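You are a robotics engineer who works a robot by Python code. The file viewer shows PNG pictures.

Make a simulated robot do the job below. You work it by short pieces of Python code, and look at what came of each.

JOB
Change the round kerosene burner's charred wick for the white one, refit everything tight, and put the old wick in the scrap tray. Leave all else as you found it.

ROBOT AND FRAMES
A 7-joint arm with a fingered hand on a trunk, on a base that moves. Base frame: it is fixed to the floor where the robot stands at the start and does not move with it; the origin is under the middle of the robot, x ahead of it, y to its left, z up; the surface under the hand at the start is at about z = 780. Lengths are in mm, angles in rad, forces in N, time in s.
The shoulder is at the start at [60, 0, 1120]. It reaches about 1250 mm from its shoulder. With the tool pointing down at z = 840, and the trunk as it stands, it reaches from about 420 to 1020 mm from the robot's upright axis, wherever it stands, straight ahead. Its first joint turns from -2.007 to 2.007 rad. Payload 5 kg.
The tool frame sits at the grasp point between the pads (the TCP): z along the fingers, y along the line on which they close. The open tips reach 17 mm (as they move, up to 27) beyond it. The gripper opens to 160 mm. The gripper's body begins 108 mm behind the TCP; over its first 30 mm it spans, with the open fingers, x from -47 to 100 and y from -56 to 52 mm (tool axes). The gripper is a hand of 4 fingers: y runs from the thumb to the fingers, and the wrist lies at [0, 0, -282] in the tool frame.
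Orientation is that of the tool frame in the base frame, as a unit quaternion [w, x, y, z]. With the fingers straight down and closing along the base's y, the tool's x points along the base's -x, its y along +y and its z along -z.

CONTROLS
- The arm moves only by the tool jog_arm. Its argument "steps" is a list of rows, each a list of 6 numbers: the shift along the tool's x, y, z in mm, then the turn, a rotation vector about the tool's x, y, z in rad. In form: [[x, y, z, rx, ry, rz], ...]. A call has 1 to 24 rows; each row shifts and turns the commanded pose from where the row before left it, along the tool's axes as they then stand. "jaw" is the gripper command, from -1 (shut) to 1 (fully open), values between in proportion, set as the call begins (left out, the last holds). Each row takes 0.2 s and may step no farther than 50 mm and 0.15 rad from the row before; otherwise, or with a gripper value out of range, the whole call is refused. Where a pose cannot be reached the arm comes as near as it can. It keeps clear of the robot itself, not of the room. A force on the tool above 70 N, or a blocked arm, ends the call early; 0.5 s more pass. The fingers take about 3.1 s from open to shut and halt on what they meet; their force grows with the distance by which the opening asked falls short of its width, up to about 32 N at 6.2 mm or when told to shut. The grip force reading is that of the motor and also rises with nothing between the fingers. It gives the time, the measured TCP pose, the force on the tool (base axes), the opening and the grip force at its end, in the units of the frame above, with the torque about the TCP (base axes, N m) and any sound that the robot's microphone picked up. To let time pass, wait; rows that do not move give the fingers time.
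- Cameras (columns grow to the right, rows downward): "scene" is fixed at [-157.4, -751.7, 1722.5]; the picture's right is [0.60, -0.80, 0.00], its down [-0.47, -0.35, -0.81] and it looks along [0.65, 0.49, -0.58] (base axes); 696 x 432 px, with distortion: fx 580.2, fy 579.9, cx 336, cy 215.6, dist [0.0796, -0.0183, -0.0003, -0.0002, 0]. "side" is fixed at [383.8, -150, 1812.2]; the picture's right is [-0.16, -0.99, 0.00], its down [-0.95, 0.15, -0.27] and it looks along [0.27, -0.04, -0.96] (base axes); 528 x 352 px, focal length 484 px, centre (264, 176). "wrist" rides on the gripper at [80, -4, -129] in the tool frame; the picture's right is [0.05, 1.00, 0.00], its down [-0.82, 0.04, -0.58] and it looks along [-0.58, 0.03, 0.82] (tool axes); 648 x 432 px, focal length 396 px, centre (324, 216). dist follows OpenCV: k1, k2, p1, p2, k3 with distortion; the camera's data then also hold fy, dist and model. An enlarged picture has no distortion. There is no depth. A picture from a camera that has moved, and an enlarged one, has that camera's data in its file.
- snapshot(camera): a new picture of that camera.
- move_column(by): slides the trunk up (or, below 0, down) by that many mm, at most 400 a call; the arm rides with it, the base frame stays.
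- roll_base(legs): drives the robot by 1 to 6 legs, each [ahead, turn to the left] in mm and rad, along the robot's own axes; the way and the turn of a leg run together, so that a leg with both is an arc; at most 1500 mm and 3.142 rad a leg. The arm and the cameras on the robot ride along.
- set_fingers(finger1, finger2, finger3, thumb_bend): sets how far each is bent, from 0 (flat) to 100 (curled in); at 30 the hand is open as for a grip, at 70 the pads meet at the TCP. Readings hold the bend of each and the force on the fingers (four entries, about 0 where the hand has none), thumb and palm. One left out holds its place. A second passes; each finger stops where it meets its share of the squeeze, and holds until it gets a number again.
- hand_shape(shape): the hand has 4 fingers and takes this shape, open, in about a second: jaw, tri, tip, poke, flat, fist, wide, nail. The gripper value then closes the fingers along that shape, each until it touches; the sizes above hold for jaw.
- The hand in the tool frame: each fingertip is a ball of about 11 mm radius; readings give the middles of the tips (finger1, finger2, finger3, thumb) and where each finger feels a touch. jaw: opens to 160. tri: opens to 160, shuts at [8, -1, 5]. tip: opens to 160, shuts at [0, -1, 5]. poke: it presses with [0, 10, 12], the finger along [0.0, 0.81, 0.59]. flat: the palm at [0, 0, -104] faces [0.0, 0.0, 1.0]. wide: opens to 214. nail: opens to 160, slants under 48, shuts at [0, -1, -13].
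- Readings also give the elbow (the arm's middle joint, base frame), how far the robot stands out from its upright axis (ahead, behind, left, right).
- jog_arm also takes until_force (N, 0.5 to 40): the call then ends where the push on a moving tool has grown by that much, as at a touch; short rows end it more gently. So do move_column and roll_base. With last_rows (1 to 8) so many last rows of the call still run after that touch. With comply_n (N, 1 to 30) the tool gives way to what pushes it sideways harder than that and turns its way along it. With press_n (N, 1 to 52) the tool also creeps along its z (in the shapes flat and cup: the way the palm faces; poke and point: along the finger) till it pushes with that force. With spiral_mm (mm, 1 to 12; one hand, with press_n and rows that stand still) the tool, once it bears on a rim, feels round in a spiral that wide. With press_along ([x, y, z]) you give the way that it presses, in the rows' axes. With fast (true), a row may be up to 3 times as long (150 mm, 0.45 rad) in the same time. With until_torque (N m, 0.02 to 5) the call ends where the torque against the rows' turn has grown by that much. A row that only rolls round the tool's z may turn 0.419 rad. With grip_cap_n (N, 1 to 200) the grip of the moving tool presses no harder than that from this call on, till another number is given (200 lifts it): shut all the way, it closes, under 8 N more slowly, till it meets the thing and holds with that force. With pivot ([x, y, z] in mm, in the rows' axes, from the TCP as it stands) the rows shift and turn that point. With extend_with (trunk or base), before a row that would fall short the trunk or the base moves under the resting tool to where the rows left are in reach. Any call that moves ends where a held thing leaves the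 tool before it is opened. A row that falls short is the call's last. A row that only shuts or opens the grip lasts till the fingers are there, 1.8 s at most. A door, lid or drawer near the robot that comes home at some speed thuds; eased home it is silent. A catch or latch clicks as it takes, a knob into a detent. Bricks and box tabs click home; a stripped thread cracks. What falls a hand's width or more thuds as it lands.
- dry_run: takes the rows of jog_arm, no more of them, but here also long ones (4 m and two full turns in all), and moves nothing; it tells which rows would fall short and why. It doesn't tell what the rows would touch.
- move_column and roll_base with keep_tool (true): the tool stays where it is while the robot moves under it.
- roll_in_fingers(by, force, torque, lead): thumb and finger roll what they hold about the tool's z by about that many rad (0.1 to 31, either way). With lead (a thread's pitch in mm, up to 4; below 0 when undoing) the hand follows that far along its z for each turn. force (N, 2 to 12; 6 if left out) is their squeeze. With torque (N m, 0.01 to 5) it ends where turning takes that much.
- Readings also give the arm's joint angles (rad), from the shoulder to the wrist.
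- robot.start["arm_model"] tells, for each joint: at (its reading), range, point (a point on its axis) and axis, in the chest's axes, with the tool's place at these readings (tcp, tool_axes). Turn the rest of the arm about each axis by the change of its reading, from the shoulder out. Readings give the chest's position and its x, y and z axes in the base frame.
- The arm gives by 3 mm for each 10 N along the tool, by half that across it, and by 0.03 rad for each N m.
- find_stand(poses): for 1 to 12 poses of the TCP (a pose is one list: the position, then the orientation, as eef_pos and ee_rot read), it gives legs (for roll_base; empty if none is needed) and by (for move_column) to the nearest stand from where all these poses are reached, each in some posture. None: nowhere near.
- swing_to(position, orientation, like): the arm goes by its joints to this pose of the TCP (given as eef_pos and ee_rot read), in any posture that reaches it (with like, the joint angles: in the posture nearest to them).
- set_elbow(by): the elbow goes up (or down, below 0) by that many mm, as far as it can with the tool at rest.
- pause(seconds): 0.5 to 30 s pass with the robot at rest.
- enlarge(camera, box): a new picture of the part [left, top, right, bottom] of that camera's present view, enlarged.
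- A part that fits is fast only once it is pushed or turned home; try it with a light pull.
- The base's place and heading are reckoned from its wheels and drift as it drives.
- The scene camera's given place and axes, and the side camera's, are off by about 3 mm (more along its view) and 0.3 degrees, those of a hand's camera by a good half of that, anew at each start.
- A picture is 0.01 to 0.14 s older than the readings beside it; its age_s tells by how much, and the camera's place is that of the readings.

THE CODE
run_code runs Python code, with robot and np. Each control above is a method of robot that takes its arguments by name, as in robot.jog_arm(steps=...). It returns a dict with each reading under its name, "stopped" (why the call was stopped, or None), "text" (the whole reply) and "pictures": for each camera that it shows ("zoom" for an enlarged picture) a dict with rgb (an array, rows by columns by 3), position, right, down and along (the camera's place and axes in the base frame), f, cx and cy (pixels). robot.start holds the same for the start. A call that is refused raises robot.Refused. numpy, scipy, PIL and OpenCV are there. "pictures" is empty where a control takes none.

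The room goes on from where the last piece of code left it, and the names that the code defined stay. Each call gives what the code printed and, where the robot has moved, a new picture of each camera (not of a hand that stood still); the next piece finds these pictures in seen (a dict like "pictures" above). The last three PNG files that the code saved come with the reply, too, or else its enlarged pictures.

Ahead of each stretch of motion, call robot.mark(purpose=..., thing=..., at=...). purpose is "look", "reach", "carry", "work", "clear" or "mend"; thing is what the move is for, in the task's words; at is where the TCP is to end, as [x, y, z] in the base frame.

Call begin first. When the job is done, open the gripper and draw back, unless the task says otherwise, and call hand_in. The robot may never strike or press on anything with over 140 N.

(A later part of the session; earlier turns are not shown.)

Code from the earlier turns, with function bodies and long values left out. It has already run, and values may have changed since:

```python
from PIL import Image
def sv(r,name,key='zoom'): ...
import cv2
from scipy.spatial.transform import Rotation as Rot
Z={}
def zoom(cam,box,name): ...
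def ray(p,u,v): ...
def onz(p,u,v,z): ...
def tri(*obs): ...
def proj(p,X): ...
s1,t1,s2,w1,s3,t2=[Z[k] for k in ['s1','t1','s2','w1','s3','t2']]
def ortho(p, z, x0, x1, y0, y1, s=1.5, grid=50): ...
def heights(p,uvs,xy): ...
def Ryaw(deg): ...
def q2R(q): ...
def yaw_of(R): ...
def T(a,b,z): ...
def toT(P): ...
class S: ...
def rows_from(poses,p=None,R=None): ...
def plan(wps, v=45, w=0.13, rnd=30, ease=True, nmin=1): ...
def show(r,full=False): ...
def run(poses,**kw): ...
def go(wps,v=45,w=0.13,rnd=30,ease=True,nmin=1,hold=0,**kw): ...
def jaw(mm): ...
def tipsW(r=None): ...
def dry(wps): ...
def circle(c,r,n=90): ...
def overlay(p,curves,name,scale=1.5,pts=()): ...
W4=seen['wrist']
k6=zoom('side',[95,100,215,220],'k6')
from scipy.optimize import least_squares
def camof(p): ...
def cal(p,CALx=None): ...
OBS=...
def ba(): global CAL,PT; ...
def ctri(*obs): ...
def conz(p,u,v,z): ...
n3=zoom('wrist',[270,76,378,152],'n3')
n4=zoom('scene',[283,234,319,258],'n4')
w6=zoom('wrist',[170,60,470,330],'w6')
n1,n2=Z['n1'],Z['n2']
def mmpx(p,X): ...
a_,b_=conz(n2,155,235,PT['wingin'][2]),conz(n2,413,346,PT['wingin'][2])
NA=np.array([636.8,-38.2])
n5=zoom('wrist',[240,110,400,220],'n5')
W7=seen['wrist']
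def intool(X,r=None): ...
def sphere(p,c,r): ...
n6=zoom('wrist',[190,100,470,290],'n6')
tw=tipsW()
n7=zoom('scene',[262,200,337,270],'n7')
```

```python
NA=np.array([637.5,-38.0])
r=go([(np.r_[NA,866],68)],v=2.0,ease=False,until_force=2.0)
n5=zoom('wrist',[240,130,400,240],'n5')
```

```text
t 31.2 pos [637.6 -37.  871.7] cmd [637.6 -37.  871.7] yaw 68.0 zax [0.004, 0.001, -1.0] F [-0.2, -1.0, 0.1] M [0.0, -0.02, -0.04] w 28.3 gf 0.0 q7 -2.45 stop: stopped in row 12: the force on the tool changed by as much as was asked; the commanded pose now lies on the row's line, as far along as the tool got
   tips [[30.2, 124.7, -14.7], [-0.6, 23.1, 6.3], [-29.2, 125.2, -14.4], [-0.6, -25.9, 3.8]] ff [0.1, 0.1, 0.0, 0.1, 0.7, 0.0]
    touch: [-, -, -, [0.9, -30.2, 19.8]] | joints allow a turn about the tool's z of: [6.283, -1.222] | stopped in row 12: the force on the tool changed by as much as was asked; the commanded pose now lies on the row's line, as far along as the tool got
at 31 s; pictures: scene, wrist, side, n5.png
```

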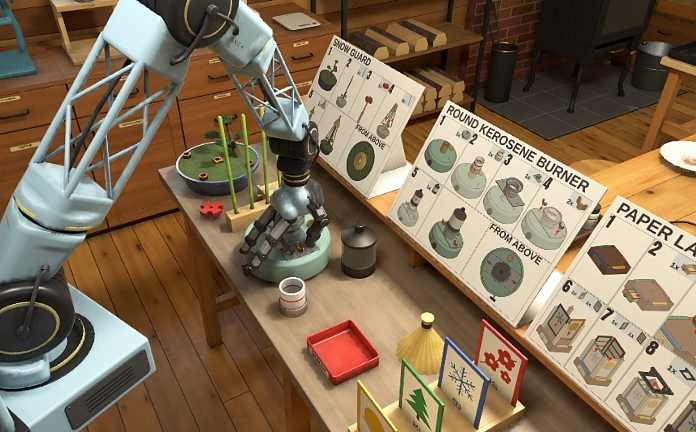

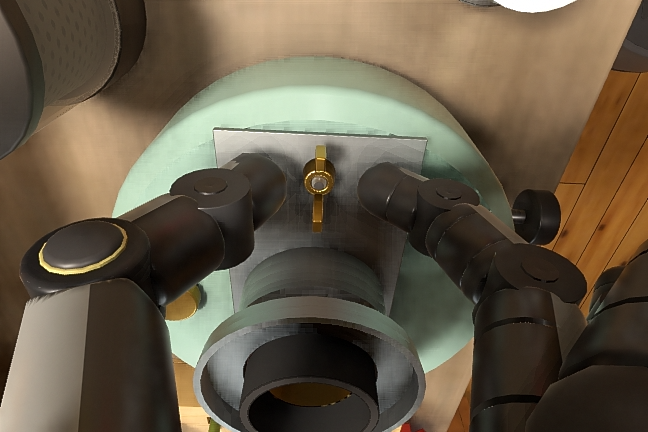

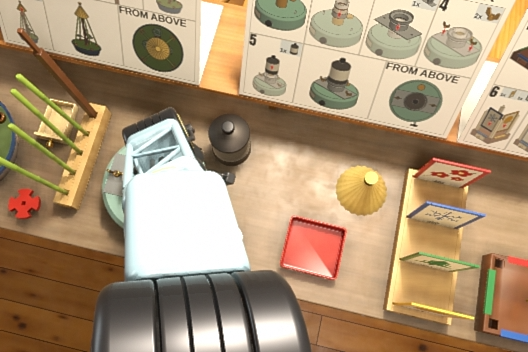

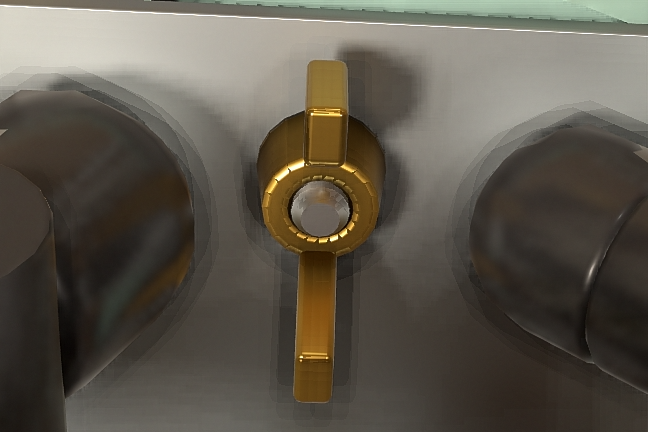

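```python
X=conz(n5,320,214,864); print(X,intool(X))
def run(poses,**kw):
    rows=rows_from(poses); assert len(rows)<=24,len(rows)
    r=robot.jog_arm(steps=rows,**kw)
    if r['stopped'] and 'lies on the row' in r['stopped']:
        import re
        k=int(re.search(r'row (\d+)',r['stopped']).group(1)); allp=[(S.p,S.R)]+list(poses)
        m=np.array(r['eef_pos']); Rm=q2R(r['ee_rot']); a,b=allp[k-1],allp[k]; d=b[0]-a[0]
        S.p=a[0]+d*((m-a[0])@d)/(d@d) if d@d>0.01 else a[0]
        w=Rot.from_matrix(b[1]@a[1].T).as_rotvec()
        S.R=Rot.from_rotvec(w*(Rot.from_matrix(Rm@a[1].T).as_rotvec()@w)/(w@w)).as_matrix()@a[1] if w@w>1e-6 else a[1]
    elif r['stopped'] or any(k in kw for k in ('press_n','comply_n')):
        S.p=np.array(r['eef_pos'],float); S.R=q2R(r['ee_rot'])
    else: S.p,S.R=poses[-1]
    return show(r)
S.p=np.r_[NA,871.7]; S.R=Ryaw(68)
robot.mark(purpose='work',thing='near wing nut',at=[NA[0],NA[1],873])
r=go([(np.r_[NA,872.8],68)],jaw=jaw(18))
r=show(robot.roll_in_fingers(by=-1.2,force=12),True)
n5=zoom('wrist',[240,130,400,240],'n5')
```

```text
[638.01 -38.68 864.  ] [ 1.42 -0.98  7.7 ]
t 31.8 pos [637.9 -38.4 871.8] cmd [637.5 -38.  872.8] yaw 68.0 zax [0.004, 0.001, -1.0] F [0.3, 0.7, 1.0] M [0.02, -0.01, 0.01] w 20.9 gf 0.0 q7 -2.452 stop: None
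   tips [[30.2, 124.7, -14.7], [0.4, 20.6, 6.1], [-29.2, 125.2, -14.4], [0.3, -22.0, 4.5]] ff [0.0, 0.0, 0.0, 0.1, 0.1, 0.0]
    joints allow a turn about the tool's z of: [6.283, -1.222]
t 45.6 pos [636.2 -37.  879.5] cmd [637.5 -38.  872.8] yaw 66.4 zax [0.003, 0.009, -1.0] F [0.9, -0.9, 0.4] M [-0.02, 0.01, 0.05] w 0.0 gf 5.4 q7 -2.283 stop: the grip shut on nothing
   tips [[30.0, 97.5, 3.0], [-0.3, 4.9, 5.0], [-29.6, 97.5, 4.6], [-0.4, -13.8, 3.9]] ff [0.0, 0.0, 0.0, 0.0, 0.1, 0.0]
    mean force: [1.43, 0.41, 0.47] | fingers rolled: -0.524 | strokes: 1
time: 45.6
eef_pos: [636.2, -37.0, 879.5]
ee_rot: [0.004, -0.548, 0.837, 0.003]
wrist_force: [0.9, -0.9, 0.4]
mean force: [1.43, 0.41, 0.47]
moment: [-0.02, 0.01, 0.05]
grip_width: 0.0
grasp_force: 5.4
shape: tip
bend: [25.0, 72.0, 25.0, 69.0]
finger forces: [0.0, 0.0, 0.0, 0.0, 0.1, 0.0]
fingertips: [[30.0, 97.5, 3.0], [-0.3, 4.9, 5.0], [-29.6, 97.5, 4.6], [-0.4, -13.8, 3.9]]
joint angles: [0.581, 0.632, 0.637, 2.037, -0.592, 0.66, -2.283]
elbow: [343.2, -156.3, 1504.3]
trunk travel left (down, up): [-475.0, 515.0]
robot x, y, heading: [-0.7, 1.0, 0.001]
stands out: [708.0, 310.0, 350.0, 350.0]
chest position: [-0.9, -0.6, 1119.6]
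chest axes: [[1.0, 0.0, -0.0001], [0.0, 1.0, 0.0], [0.0001, 0.0, 1.0]]
fingers rolled: -0.524
strokes: 1
stopped: the grip shut on nothing
at 46 s; pictures: scene, wrist, side, n5.png
```

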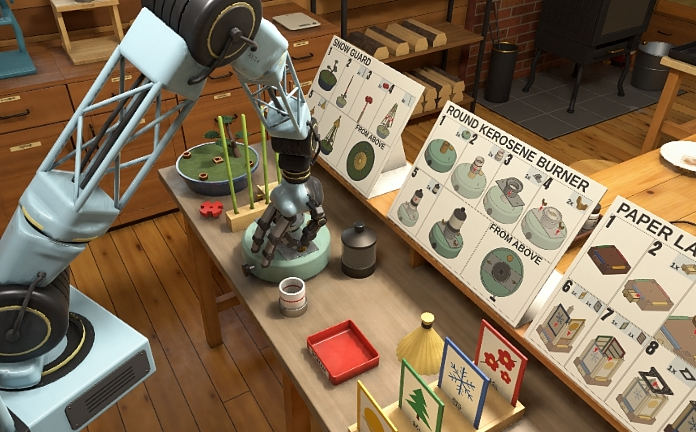

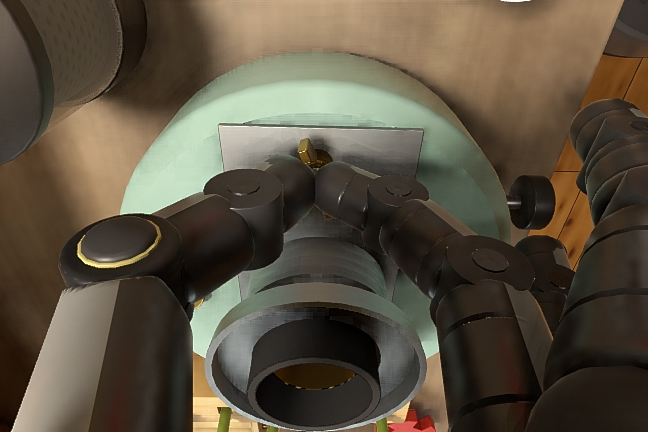

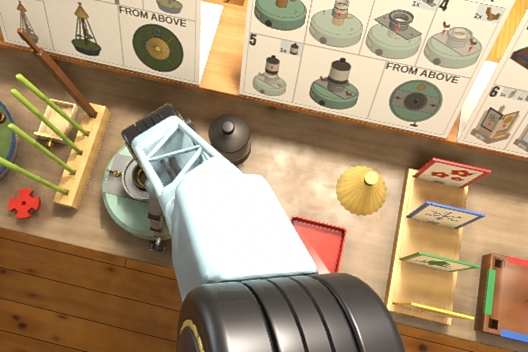

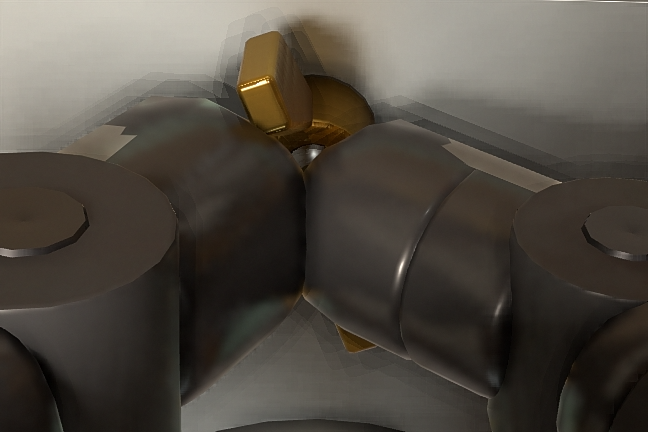

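```python
W8=seen['wrist']
print(conz(W8,218.5,123.5,852.3),conz(W8,424,129,852.3)); print(conz(W7,222.7,113.8,852.3),conz(W7,419,122.5,852.3))
X=conz(n5,264,107,873); print(X,np.degrees(np.arctan2(*(X[:2]-[638,-38.6])[::-1])), np.linalg.norm(X[:2]-[638,-38.6]))
n4b=zoom('scene',[283,234,319,258],'n4b')
n7=zoom('scene',[235,190,345,290],'n7')
```

```text
[670.71 -68.31 852.3 ] [591.66 -35.15 852.3 ]
[671.9  -69.59 852.3 ] [592.97 -37.71 852.3 ]
[638.62 -50.65 873.  ] -87.07235138697803 12.069163170909622
at 46 s; pictures: n4b.png, n7.png
```

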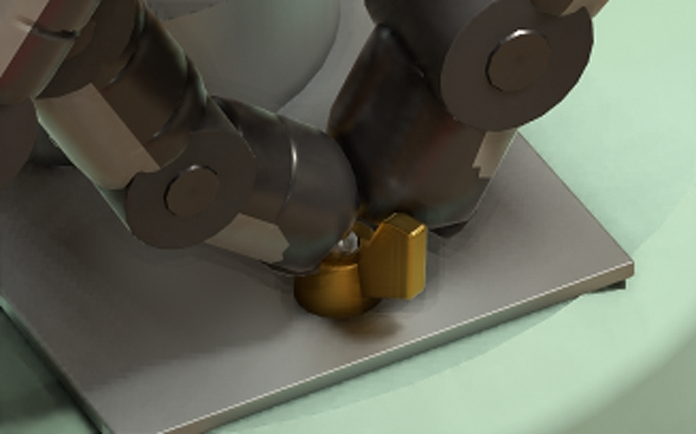

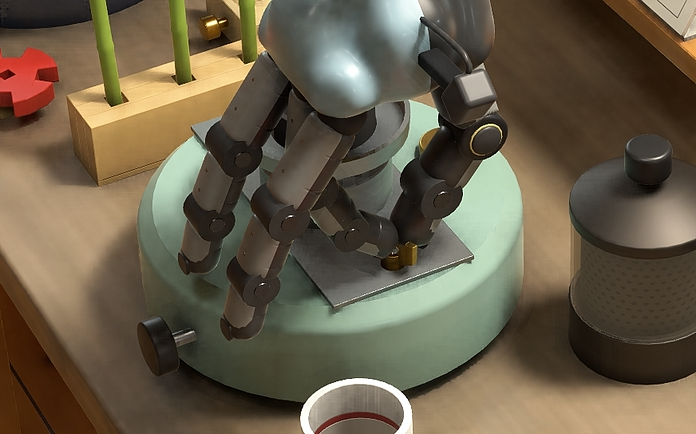

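```python
r8=S.last
for nm,a_,b_ in [('f2 dip',(n7,354,235),(W8,397,187)),('th ip',(n7,441,199),(W8,240,186)),('th mp',(n7,487,139),(W8,113,240))]:
    X,e=ctri(a_,b_); print(nm,intool(X),e)
def onx(p,u,v,x,r):
    o,d=ray(p,u,v); o=intool(o,r); d=d@q2R(r['ee_rot']); return o+d*(x-o[0])/d[0]
r7=[l for l in S.log if abs(l['time']-28.4)<0.05][0]
for x in (11,13,15):
    print(x,'W7',onx(W7,442,193,x,r7),onx(W7,535,267,x,r7),onx(W7,205,187,x,r7),onx(W7,78,243,x,r7))
    print(x,'W8',onx(W8,397,187,x,r8),onx(W8,490,258,x,r8))
r4=[l for l in S.log if abs(l['time']-5.7)<0.05][0]
print(onx(W4,472,199,13,r4),onx(W4,160,187,15,r4),onx(W4,38,255,17,r4))
zoom('wrist',[300,120,600,340],'f')
```

```text
f2 dip [ 10.87  24.93 -12.67] [0.4, 0.4]
th ip [ 11.64 -27.28 -17.42] [1.06, 1.06]
th mp [ 17.94 -51.7  -53.56] [0.72, 0.72]
11 W7 [ 11.    40.17 -13.26] [ 11.    56.17 -48.9 ] [ 11.   -38.26 -15.92] [ 11.   -63.71 -46.24]
11 W8 [ 11.    25.23 -12.75] [ 11.    45.05 -48.2 ]
13 W7 [ 13.    38.9  -16.58] [ 13.    54.43 -51.17] [ 13.   -37.23 -19.15] [ 13.   -61.94 -48.59]
13 W8 [ 13.    24.4  -16.13] [ 13.    43.64 -50.55]
15 W7 [ 15.    37.63 -19.89] [ 15.    52.69 -53.44] [ 15.   -36.21 -22.39] [ 15.   -60.17 -50.94]
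15 W8 [ 15.    23.56 -19.51] [ 15.    42.23 -52.9 ]
[ 13.    48.97 -17.3 ] [ 15.   -52.26 -21.45] [ 17.   -68.5  -57.26]
at 46 s; pictures: f.png
```

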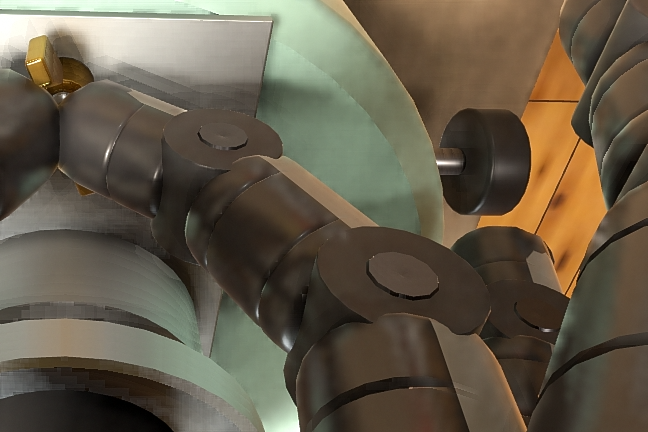

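```python
from matplotlib.path import Path as MP
```

```text
Traceback (most recent call last):
  File "code34", line 2, in <module>
    from matplotlib.path import Path as MP
ModuleNotFoundError: No module named 'matplotlib'
at 46 s; pictures: none, as the robot has not moved
```

```python
poly=np.array([(5,2),(17.5,12),(16.5,21),(11,21),(5,10)],np.float32)
g=[(r_,z_) for r_ in np.arange(5,18,0.5) for z_ in np.arange(2,21.1,0.5) if cv2.pointPolygonTest(poly,(float(r_),float(z_)),False)>=0]
WP=np.array([(s*r_,t,z_) for r_,z_ in g for t in (-2,2) for s in (1,-1)])
def segd(P,a,b):
    d=b-a; t=np.clip((P-a)@d/(d@d),0,1); return np.linalg.norm(P-a-t[:,None]*d,axis=1)
def spin_sim(rho,h,off=(0,0)):
    # nut frame: +u = finger side (tool y), v = across
    th=np.radians(100); out=[]
    for a in np.radians(np.arange(0,720,5)):
        c=np.array([rho*np.cos(a)+off[0],rho*np.sin(a)+off[1],h]); d=c+[16,0,20]
        def gap(t):
            M=np.array([[np.cos(t),-np.sin(t),0],[np.sin(t),np.cos(t),0],[0,0,1]]); return segd(WP@M.T,c,d).min()-11
        k=0
        while gap(th)<0 and k<400: th+=np.radians(0.5); k+=1
        lev=(gap(th+0.03)-gap(th-0.03))/0.06
        out.append((np.degrees(th-a),k*0.5,lev if k else 99))
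    o=np.array(out[30:]); return o[:,0].min(),o[:,0].max(),o[:,1].max(),o[:,2].min()
for h in (16,19,22,25):
    for rho in (12,14,16,18,20,22): print(h,rho,np.array(spin_sim(rho,h)))
```

```text
16 12 [1638.   8019.5   200.    -10.92]
16 14 [ 66.   101.5   10.     5.63]
16 16 [54.5  92.    9.    6.89]
16 18 [46.5  83.    8.5   7.88]
16 20 [41.   74.5   8.    8.56]
16 22 [36.5  65.5   8.    8.66]
19 12 [73.   95.5   8.    5.78]
19 14 [63.5  86.5   7.5   6.98]
19 16 [54.5  78.5   7.5   7.95]
19 18 [46.5  70.    7.    8.59]
19 20 [41.   62.    7.    8.66]
19 22 [36.   53.5   7.    8.96]
22 12 [68.  80.5  6.5  7. ]
22 14 [61.   73.    6.5   7.96]
22 16 [53.5  65.5   6.5   8.58]
22 18 [46.5 58.   6.5  8.7]
22 20 [40.5  50.    6.    9.28]
22 22 [36.   44.5   6.   11.56]
25 12 [63.   66.5   5.5   7.87]
25 14 [57.   60.    5.5   8.54]
25 16 [50.   53.5   5.5   8.72]
25 18 [43.   46.    5.5   9.47]
25 20 [38.   40.5   5.5  11.67]
25 22 [33.5  36.    5.5  12.52]
at 46 s; pictures: none, as the robot has not moved
```

```python
S.p=np.array(r8['eef_pos']); S.R=q2R(r8['ee_rot'])
r=go([([637.5,-38,880],68)],nmin=4,jaw=jaw(34))
n5=zoom('wrist',[240,120,400,230],'n5')
```

```text
t 46.9 pos [637.5 -38.1 880.1] cmd [637.5 -38.  880. ] yaw 67.8 zax [0.002, 0.004, -1.0] F [0.0, 0.1, 0.4] M [0.01, 0.02, 0.01] w 35.1 gf 0.0 q7 -2.3 stop: None
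   tips [[30.3, 124.9, -15.1], [0.0, 28.3, 6.3], [-29.8, 124.8, -15.3], [-0.2, -30.3, 4.7]] ff [0.0, 0.1, 0.1, 0.0, 0.0, 0.1]
    joints allow a turn about the tool's z of: [6.283, -1.222]
at 47 s; pictures: scene, wrist, side, n5.png
```

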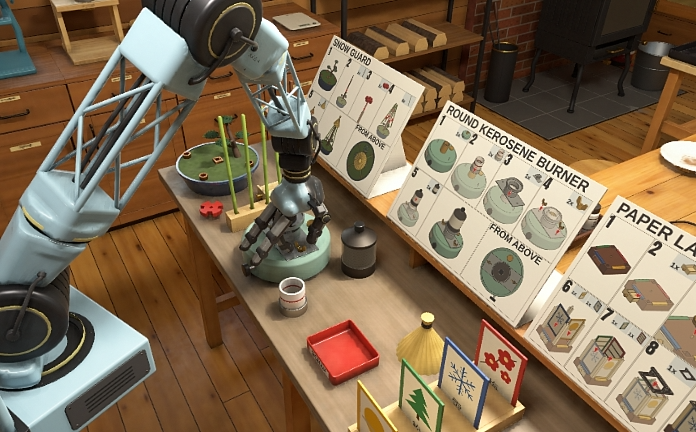

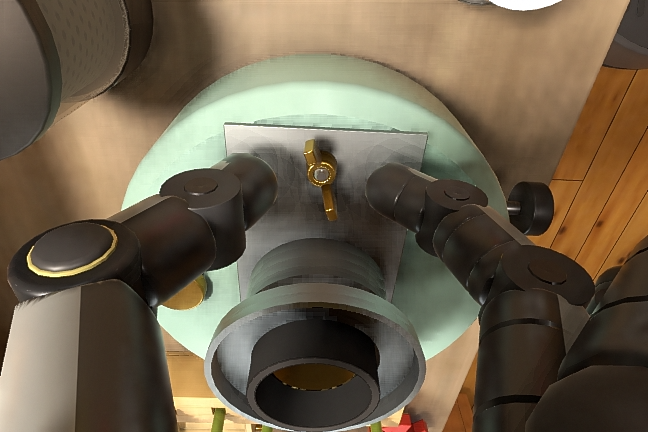

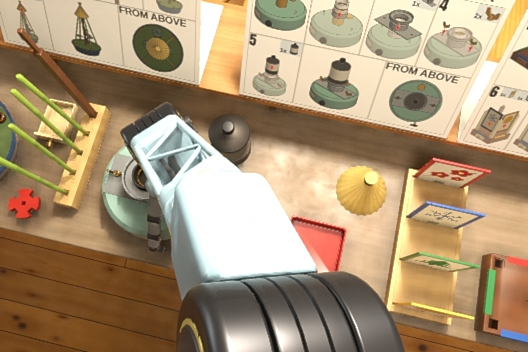

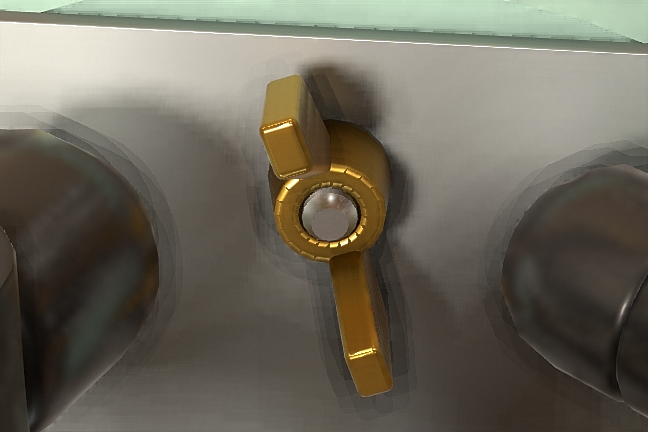

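```python
X=conz(n5,328,220,864); print(X,intool(X)); NA=X[:2].copy()
def circ_poses(N,a0,a1,z0,z1,rho=16,step=30,tip=(0,28.3),yaw=68):
    R=Ryaw(yaw); off=(R@np.array([tip[0],tip[1],0]))[:2]
    n=int(np.ceil(abs(a1-a0)/step-1e-6)); out=[]
    for i in range(1,n+1):
        a=np.radians(a0+(a1-a0)*i/n); out.append((np.r_[N+rho*np.array([np.cos(a),np.sin(a)])-off,z0+(z1-z0)*i/n],R))
    return out
poses=circ_poses(NA,158,158+360,880,880,step=22.5)
r=run(poses,until_force=5)
n5=zoom('wrist',[240,110,440,240],'n5')
```

```text
[638.46 -38.75 864.  ] [ 0.32 -1.13 16.1 ]
t 50.9 pos [678.6 -38.2 881.5] cmd [679.  -36.1 880. ] yaw 67.7 zax [0.002, 0.004, -1.0] F [2.4, 0.6, 2.0] M [0.07, 0.09, -0.03] w 35.4 gf 0.1 q7 -2.318 stop: stopped in row 13: the force on the tool changed by as much as was asked; the commanded pose now lies on the row's line, as far along as the tool got
   tips [[30.3, 124.9, -15.1], [0.0, 28.3, 6.3], [-29.8, 124.8, -15.3], [-0.2, -30.3, 4.7]] ff [0.0, 3.8, 0.0, 0.0, 0.0, 0.1]
    touch: [-, [3.8, 40.3, 8.2], -, -] | joints allow a turn about the tool's z of: [6.283, -1.047] | stopped in row 13: the force on the tool changed by as much as was asked; the commanded pose now lies on the row's line, as far along as the tool got
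at 51 s; pictures: scene, wrist, side, n5.png
```

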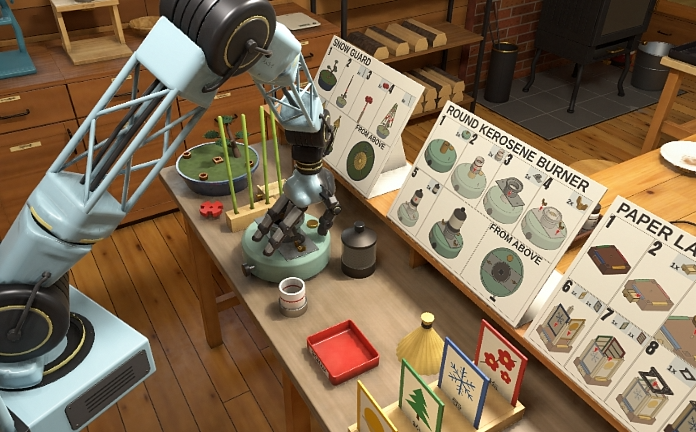

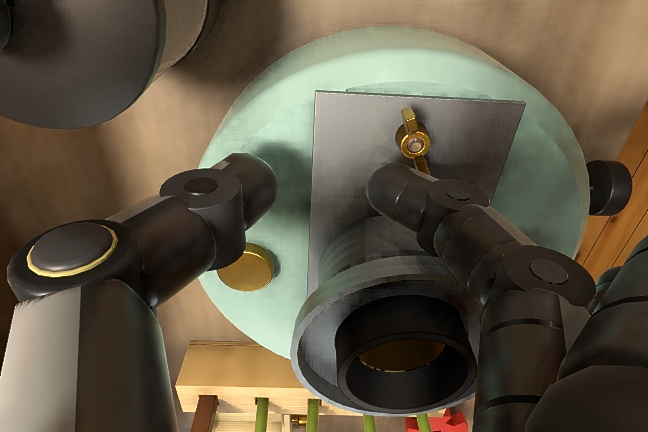

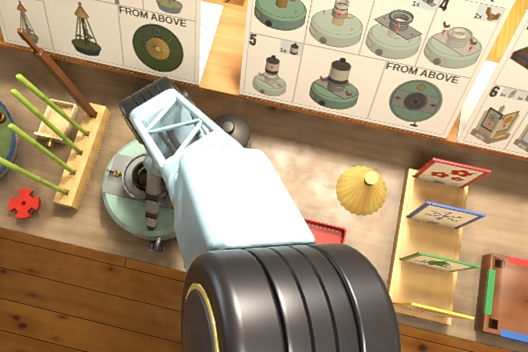

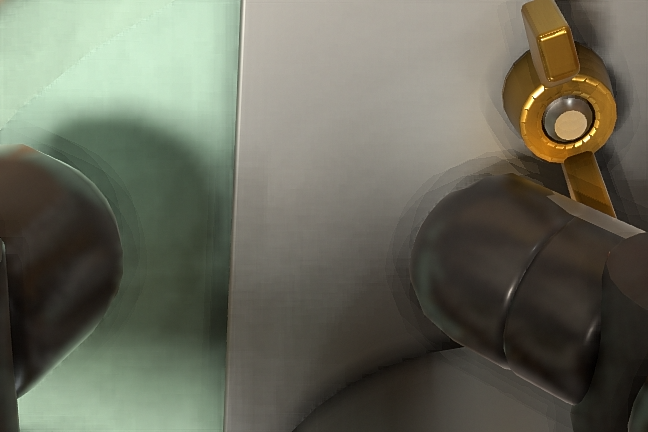

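```python
n8=zoom('wrist',[365,100,473,190],'n8')
st=conz(n5,571,125,864); wo=conz(n5,556,56,873.3); print(st,wo,np.degrees(np.arctan2(*(wo-st)[1::-1])),np.linalg.norm((wo-st)[:2]))
print(tipsW(), tipsW()[1][:2]-st[:2])
n9=zoom('scene',[280,225,334,265],'n9')
```

```text
[638.1  -37.21 864.  ] [638.72 -51.23 873.3 ] -87.44628343066431 14.033675141244217
[[551.52 -18.82 896.39]
 [652.44 -27.42 875.18]
 [574.45  36.73 896.86]
 [706.71 -49.51 876.82]] [14.34  9.79]
at 51 s; pictures: n8.png, n9.png
```

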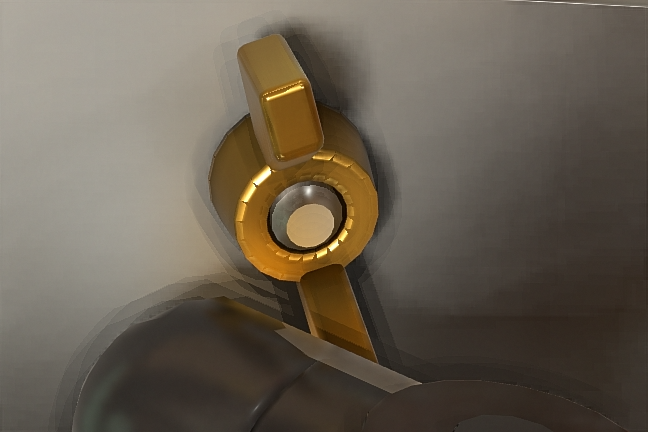

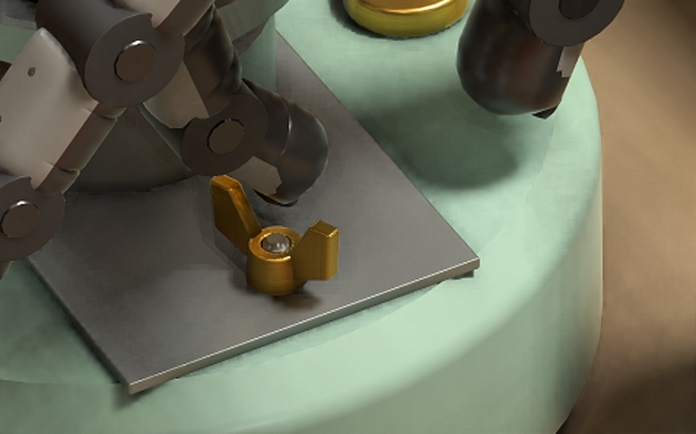

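```python
n4c=zoom('scene',[283,234,319,258],'n4c')
im=np.concatenate([np.concatenate([p['rgb'][100:350,200:450] for p in (n4,n4b,n4c)],1),np.concatenate([p['rgb'][180:430,446:696] for p in (n4,n4b,n4c)],1)],0)
Image.fromarray(im).resize((1200,800),Image.BICUBIC).save('cmp.png')
```

```text
at 51 s; pictures: n4c.png, cmp.png
```

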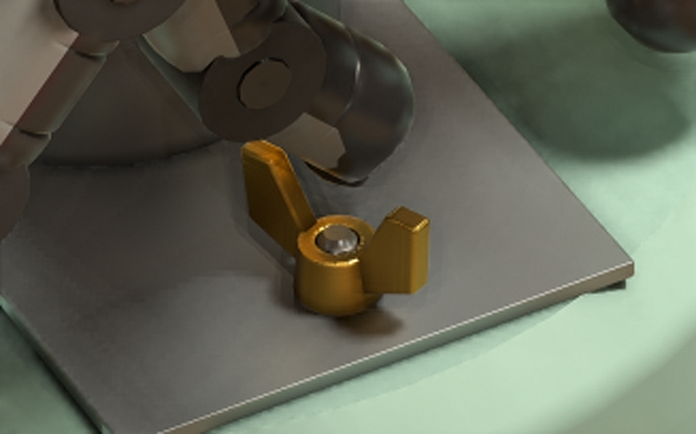

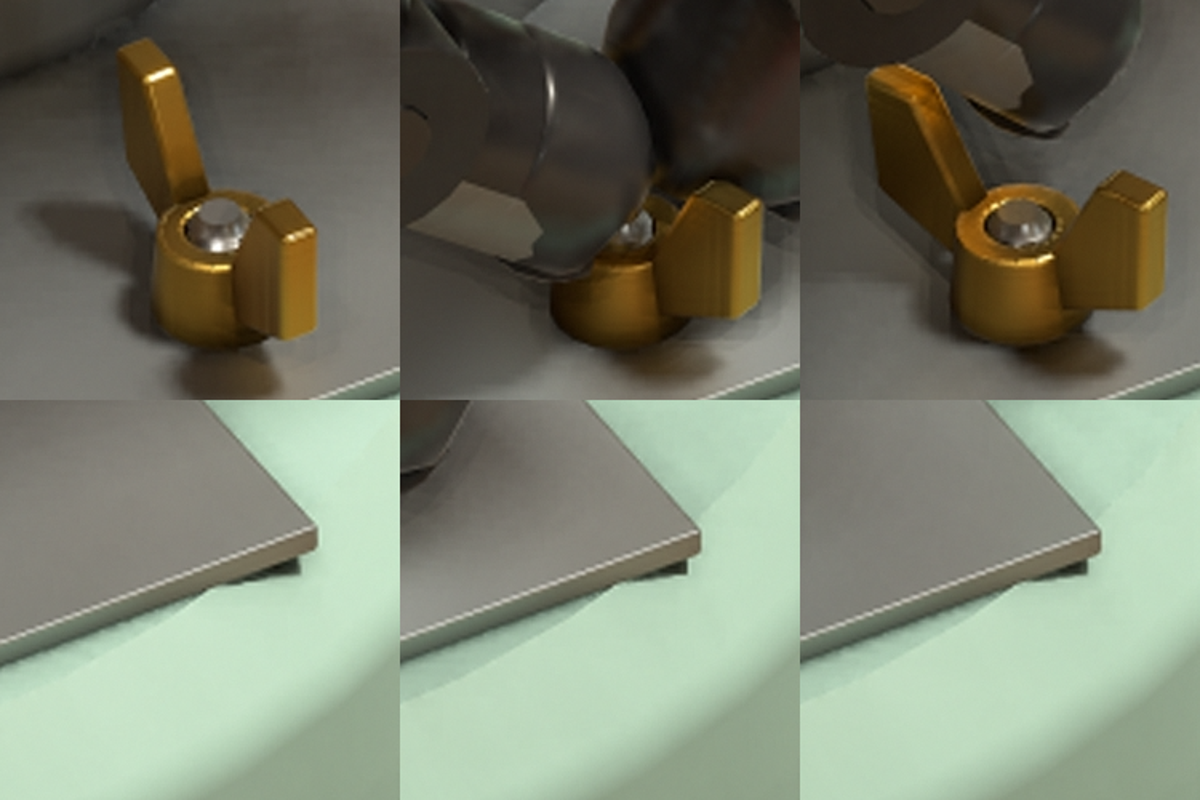

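```python
NA=np.array([638.3,-38.2])
S.p=np.array([678.8,-37.2,880.3])
poses=circ_poses(NA,39,158+360,880.5,881.8,step=22.5)
r=run(poses,until_force=9)
n5=zoom('wrist',[260,110,460,240],'n5'); n4d=zoom('scene',[283,234,319,258],'n4d')
print(tipsW()[1][:2]-NA)
```

```text
t 53.4 pos [649.9 -51.  884.2] cmd [648.68 -51.54 880.91] yaw 67.4 zax [0.003, 0.007, -1.0] F [1.7, -2.3, 0.6] M [0.0, 0.08, 0.05] w 36.5 gf 0.1 q7 -2.332 stop: stopped in row 8: the force on the tool changed by as much as was asked; the commanded pose now lies on the row's line, as far along as the tool got
   tips [[30.3, 124.9, -15.1], [-0.4, 31.9, 7.1], [-29.8, 124.8, -15.3], [-0.2, -30.3, 4.7]] ff [0.0, 3.0, 0.0, 0.0, 0.1, 0.0]
    touch: [-, [0.5, 42.2, 10.8], -, -] | joints allow a turn about the tool's z of: [6.283, -1.047] | stopped in row 8: the force on the tool changed by as much as was asked; the commanded pose now lies on the row's line, as far along as the tool got
[-17.68  -0.13]
at 53 s; pictures: scene, wrist, side, n5.png, n4d.png
```

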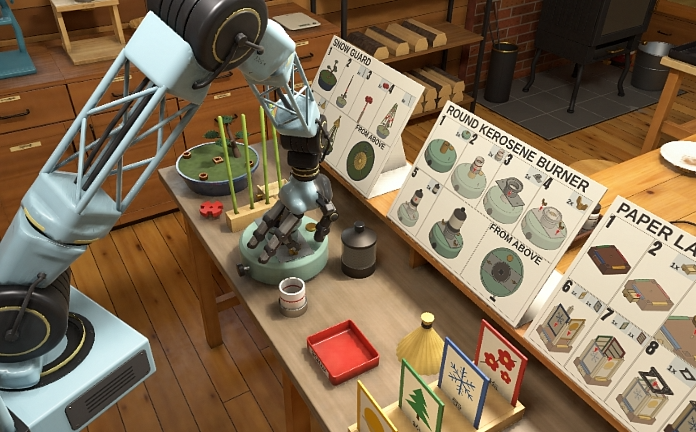

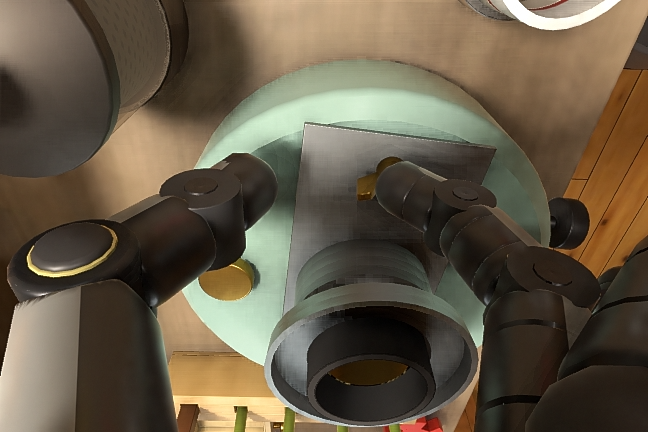

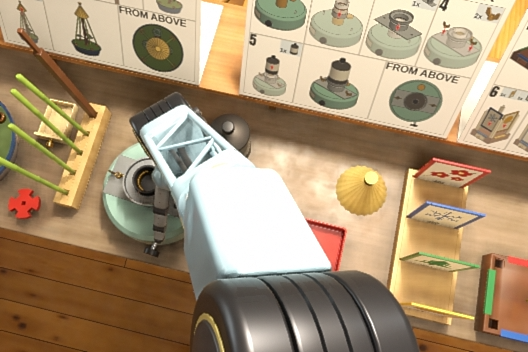

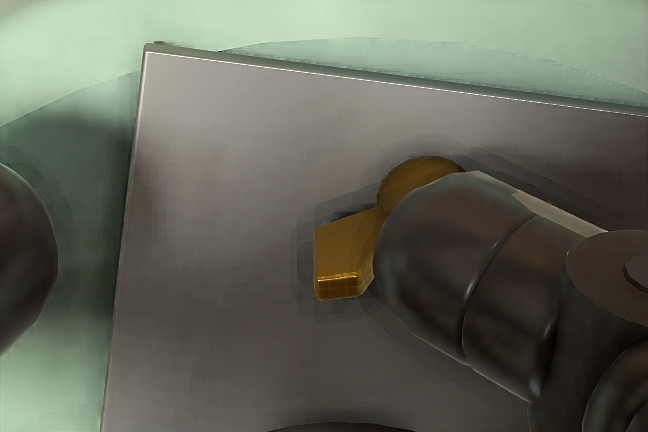

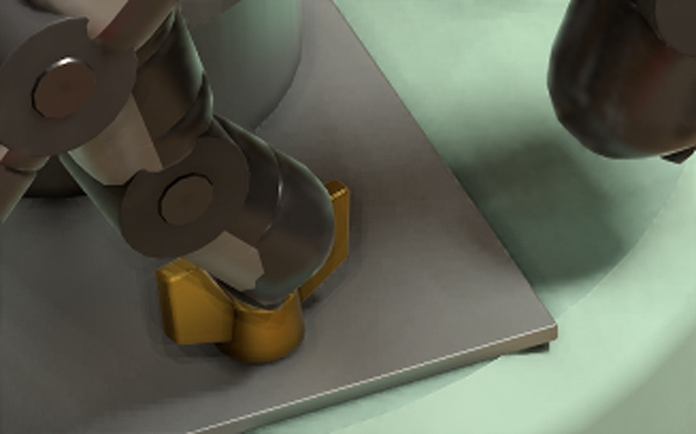

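```python
robot.mark(purpose='mend',thing='near wing nut',at=[645,-47,897])
S.p=np.array([649.6,-50.7,884.0]); S.R=q2R(S.last['ee_rot'])
r=go([([648.5,-50,892],67.4),([640,-43,898],62)],v=8,rnd=5)
W9=seen.get('wrist')
n5=zoom('wrist',[250,90,410,200],'n5'); w9=zoom('wrist',[170,70,530,420],'w9')
```

```text
t 54.8 pos [639.6 -42.7 899.7] cmd [640. -43. 898.] yaw 62.1 zax [0.005, -0.004, -1.0] F [0.6, 1.0, 0.0] M [-0.02, 0.02, -0.04] w 35.4 gf 0.0 q7 -2.241 stop: None
   tips [[30.3, 124.9, -15.1], [0.5, 28.0, 6.4], [-29.8, 124.8, -15.3], [-0.2, -30.3, 4.7]] ff [0.0, 0.1, 0.1, 0.0, 0.1, 0.0]
    joints allow a turn about the tool's z of: [6.283, -1.222]
at 55 s; pictures: scene, wrist, side, n5.png, w9.png
```

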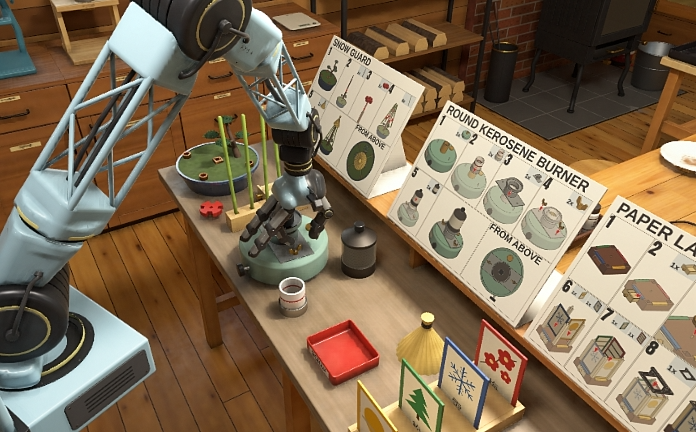

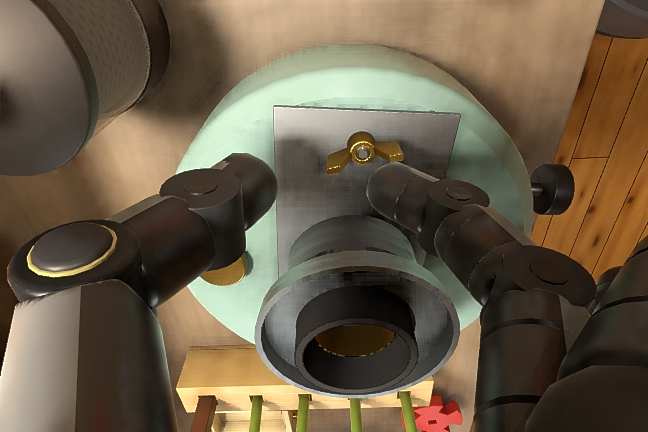

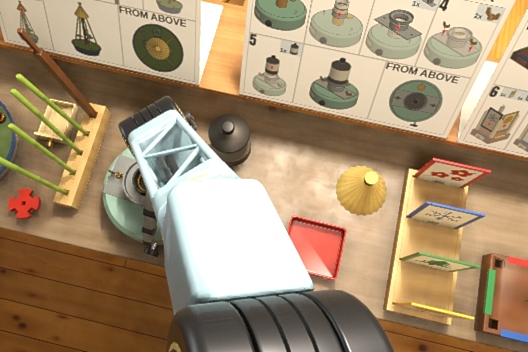

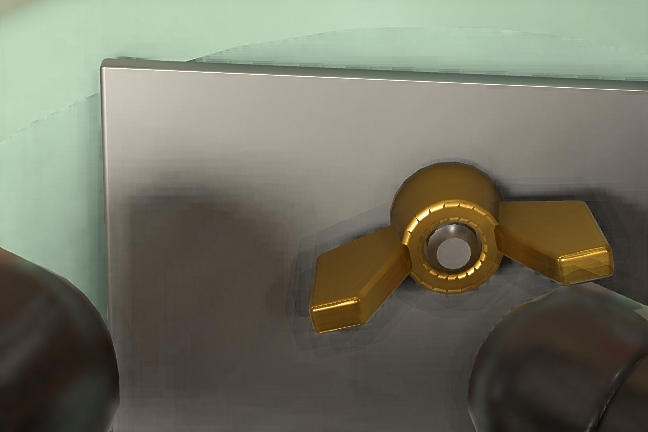

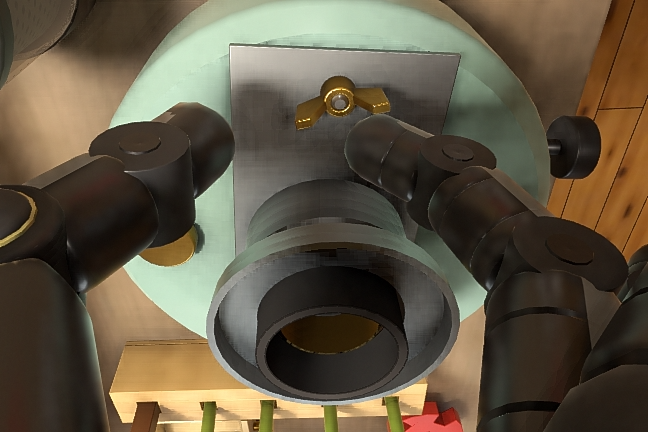

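```python
st=conz(n5,452,253,864); print('stud',st)
for z in (873.3,874.3,875.3):
    a_,b_=conz(n5,337,317,z),conz(n5,586,267,z); print(z,(a_+b_)/2,np.linalg.norm(a_-b_),np.degrees(np.arctan2(*(b_-a_)[1::-1])))
c1,c2=conz(w9,230,45,852.3),conz(w9,461,56,852.3); print(c1,c2,np.degrees(np.arctan2(*(c1-c2)[1::-1])))
def fitcircle(p,uvs,z=None,r=None):
    def f(x):
        zz=z if z is not None else x[2]; rr=r if r is not None else x[2]
        return [np.linalg.norm(conz(p,u,v,zz)[:2]-x[:2])-rr for u,v in uvs]
    x0=np.mean([conz(p,u,v,z or 900) for u,v in uvs],0)
    s=least_squares(f,[x0[0],x0[1],30 if z is not None else 900]); return s.x,np.round(s.fun,2)
print('wick',fitcircle(w9,[(256,338),(408,345),(332,398),(333,288)],z=916))
overlay(cal(w9),[circle([663.5,33,903],48.5),circle([663.5,33,894],48.5),circle([663.5,33,916],28),circle([663.5,33,852.3],37.5)],'ov')
def finger_pts(c,slant=38.7):
    s=np.radians(slant); return c,c+25.5*np.array([np.sin(s),0,np.cos(s)])
def opt_path(h,rc,slant=38.7,rad=11):
    # frame: +u along tool y (finger side); returns ball centre for each wing angle (CCW drive)
    out=[]
    for th in np.radians(np.arange(0,360,30)):
        e=np.array([np.cos(th),np.sin(th),0]); t=np.array([-np.sin(th),np.cos(th),0])
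        Pz=np.array([rc*e-2*t+[0,0,z] for z in np.arange(12,21.01,0.25)])
        def f(x):
            a,b=finger_pts(np.array([x[0],x[1],h]),slant); d=segd(Pz,a,b); P=Pz[d.argmin()]
            dd=b-a; q=a+np.clip((P-a)@dd/(dd@dd),0,1)*dd
            return [d.min()-rad,(P-q)@e]
        s=least_squares(f,(rc*e-(rad+5)*t)[:2]); out.append((np.degrees(th),*s.x,np.hypot(*s.x),np.degrees(np.arctan2(s.x[1],s.x[0]))%360))
    return np.array(out)
print(opt_path(20,14.5))
```

```text
stud [623.09 -34.76 864.  ]
873.3 [623.01 -34.46 873.3 ] 28.160862200209902 167.71733863618968
874.3 [622.89 -34.99 874.3 ] 27.979511679807423 167.71733863618965
875.3 [622.77 -35.51 875.3 ] 27.79816115940506 167.71733863618968
[651.99 -68.52 852.3 ] [575.88 -28.16 852.3 ] -27.936127778309938
wick (array([657.69,  31.64,  30.55]), array([-2.15, -2.14,  1.79,  2.49]))
[[  0.    14.5  -13.    19.47 318.12]
 [ 30.    19.06  -4.01  19.47 348.12]
 [ 60.    18.51   6.06  19.47  18.12]
 [ 90.    13.    14.5   19.47  48.12]
 [120.     4.01  19.06  19.47  78.12]
 [150.    -6.06  18.51  19.47 108.12]
 [180.   -14.5   13.    19.47 138.12]
 [210.   -22.74   3.33  22.98 171.68]
 [240.   -22.63  -7.04  23.7  197.27]
 [270.   -16.9  -14.5   22.26 220.64]
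 [300.    -8.13 -18.08  19.82 245.77]
 [330.     2.37 -17.83  17.98 277.58]]
at 55 s; pictures: ov.png
```

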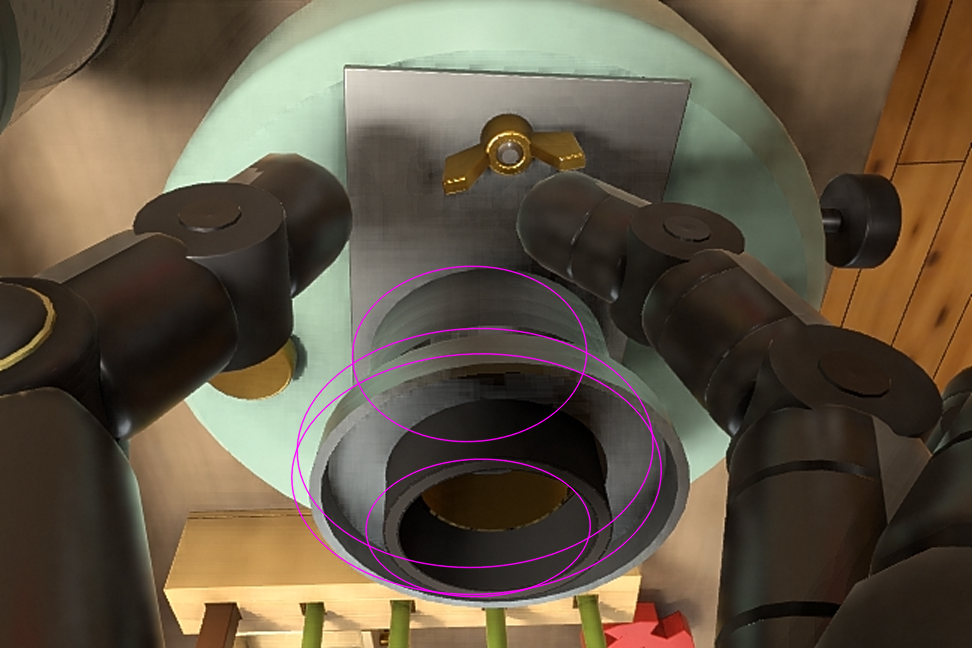

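```python
def stroke(N,out_deg,s,who,zb,yaw,dz=0.0,rc=15.3,th0=None,th1=None,ret=True,first=False,tips=None):
    # one half-turn push of a wing with the pad; N stud axis, out_deg direction away from the collar, s=+1 anticlockwise
    tips=np.array(S.last['fingertips']) if tips is None else tips
    R=Ryaw(yaw); tip=R@tips[1 if who=='f' else 3]; rad=13 if who=='f' else 14.5
    sh=15 if who=='f' else 22; h=20 if who=='f' else 21; up=17 if who=='f' else 20
    def P(th,z):
        a=np.radians(out_deg+s*(th-90)); e=np.array([np.cos(a),np.sin(a)]); t=s*np.array([-np.sin(a),np.cos(a)])
        return (np.r_[N+rc*e-rad*t,zb+h+z]-tip,R)
    a0=sh if th0 is None else th0; a1=180+sh if th1 is None else th1
    out=[P(a0-14,up),P(a0-14,6),P(a0-5,0)]
    n=max(1,int(round((a1-a0)/30)))
    out+=[P(a0-5+(a1-a0+5)*i/n,dz*i/n) for i in range(1,n+1)]
    if ret:
        e_=P(a1+2,dz+12); out.append(e_); nx=P(sh-14,dz+up+1); mid=0.72*e_[0]+0.28*nx[0]; mid[2]=nx[0][2]; out.append((mid,R))
    return out
NA=st[:2].copy(); YAW=62
robot.mark(purpose='work',thing='near wing nut',at=[NA[0],NA[1],885])
S.p=np.array([639.8,-42.8,898.7]); S.R=Ryaw(62)
poses=stroke(NA,242,1,'f',853.0,62,dz=0.6)
r=run(poses,until_force=5)
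n5=zoom('wrist',[300,90,500,220],'n5'); n4e=zoom('scene',[279,234,315,258],'n4e')
```

```text
t 60.1 pos [653.9 -53.  897.9] cmd [654.91 -53.56 898.  ] yaw 62.1 zax [0.005, -0.004, -1.0] F [1.0, 0.2, -0.5] M [0.0, -0.04, 0.03] w 34.8 gf 0.0 q7 -2.26 stop: None
   tips [[30.3, 124.9, -15.1], [0.3, 27.1, 6.1], [-29.8, 124.8, -15.3], [-0.2, -30.3, 4.7]] ff [0.0, 0.0, 0.0, 0.0, 0.1, 0.1]
    joints allow a turn about the tool's z of: [6.283, -1.222]
at 60 s; pictures: scene, wrist, side, n5.png, n4e.png
```

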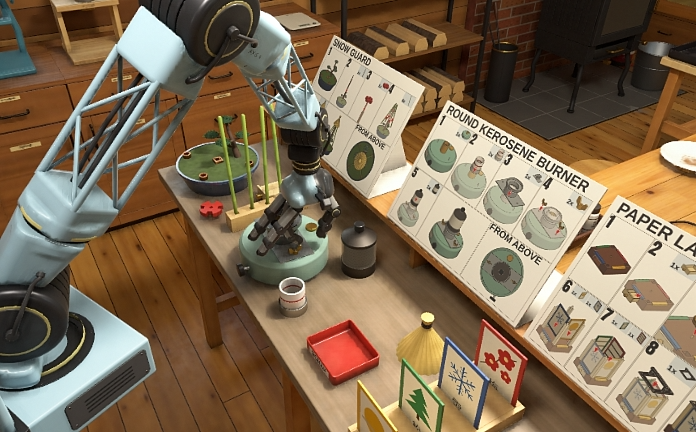

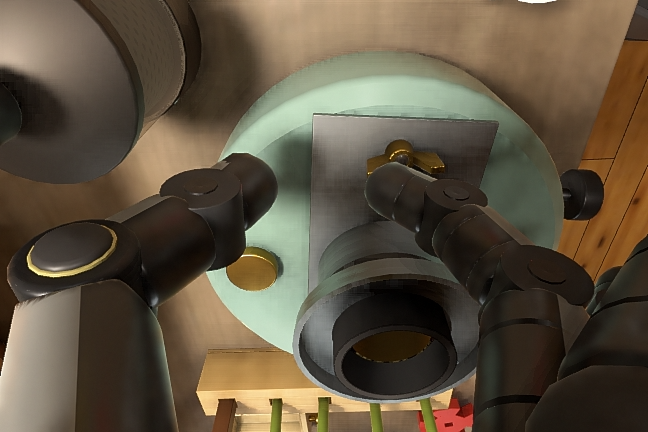

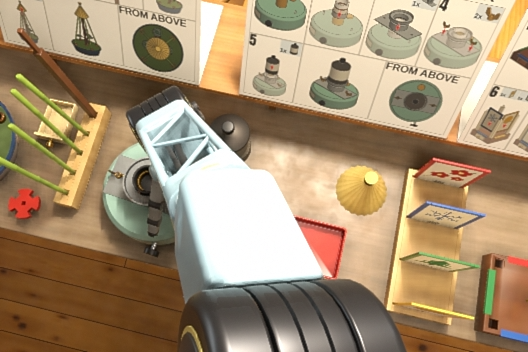

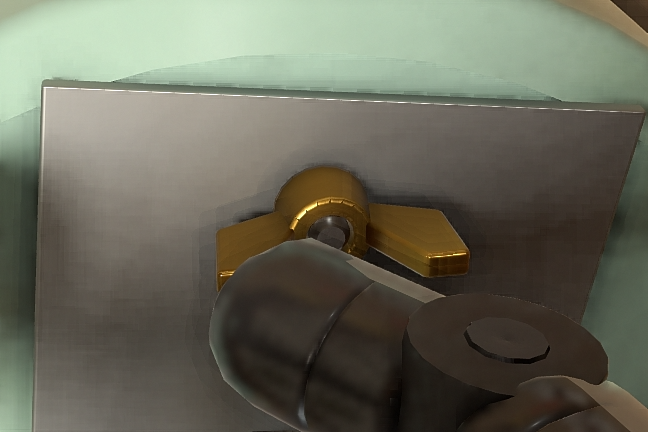

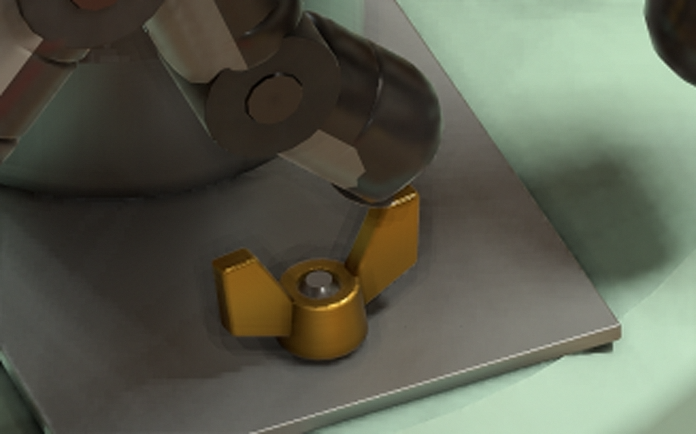

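```python
HIST=[n4e]
poses=stroke(NA,242,1,'f',853.6,62,dz=0.6)+stroke(NA,242,1,'f',854.2,62,dz=0.6)
r=run(poses)
HIST.append(zoom('scene',[279,234,315,258],'n4f'))
def strip(H,box,name='cmp',sc=1.4):
    im=np.concatenate([p['rgb'][box[1]:box[3],box[0]:box[2]] for p in H],1)
    Image.fromarray(im).resize((int(im.shape[1]*sc),int(im.shape[0]*sc)),Image.BICUBIC).save(name+'.png')
strip(HIST,(190,130,450,390),sc=2)
```

```text
t 65.0 pos [654.4 -54.1 899.1] cmd [654.02 -53.32 898.9 ] yaw 62.0 zax [0.002, -0.003, -1.0] F [0.4, -0.1, 1.1] M [0.02, 0.02, -0.01] w 34.2 gf 0.1 q7 -2.264 stop: None
   tips [[30.3, 124.9, -15.1], [-0.4, 26.2, 6.1], [-29.8, 124.8, -15.3], [-0.2, -30.3, 4.7]] ff [0.0, 0.0, 0.0, 0.1, 0.0, 0.0]
    joints allow a turn about the tool's z of: [6.283, -1.222]
at 65 s; pictures: scene, wrist, side, n4f.png, cmp.png
```

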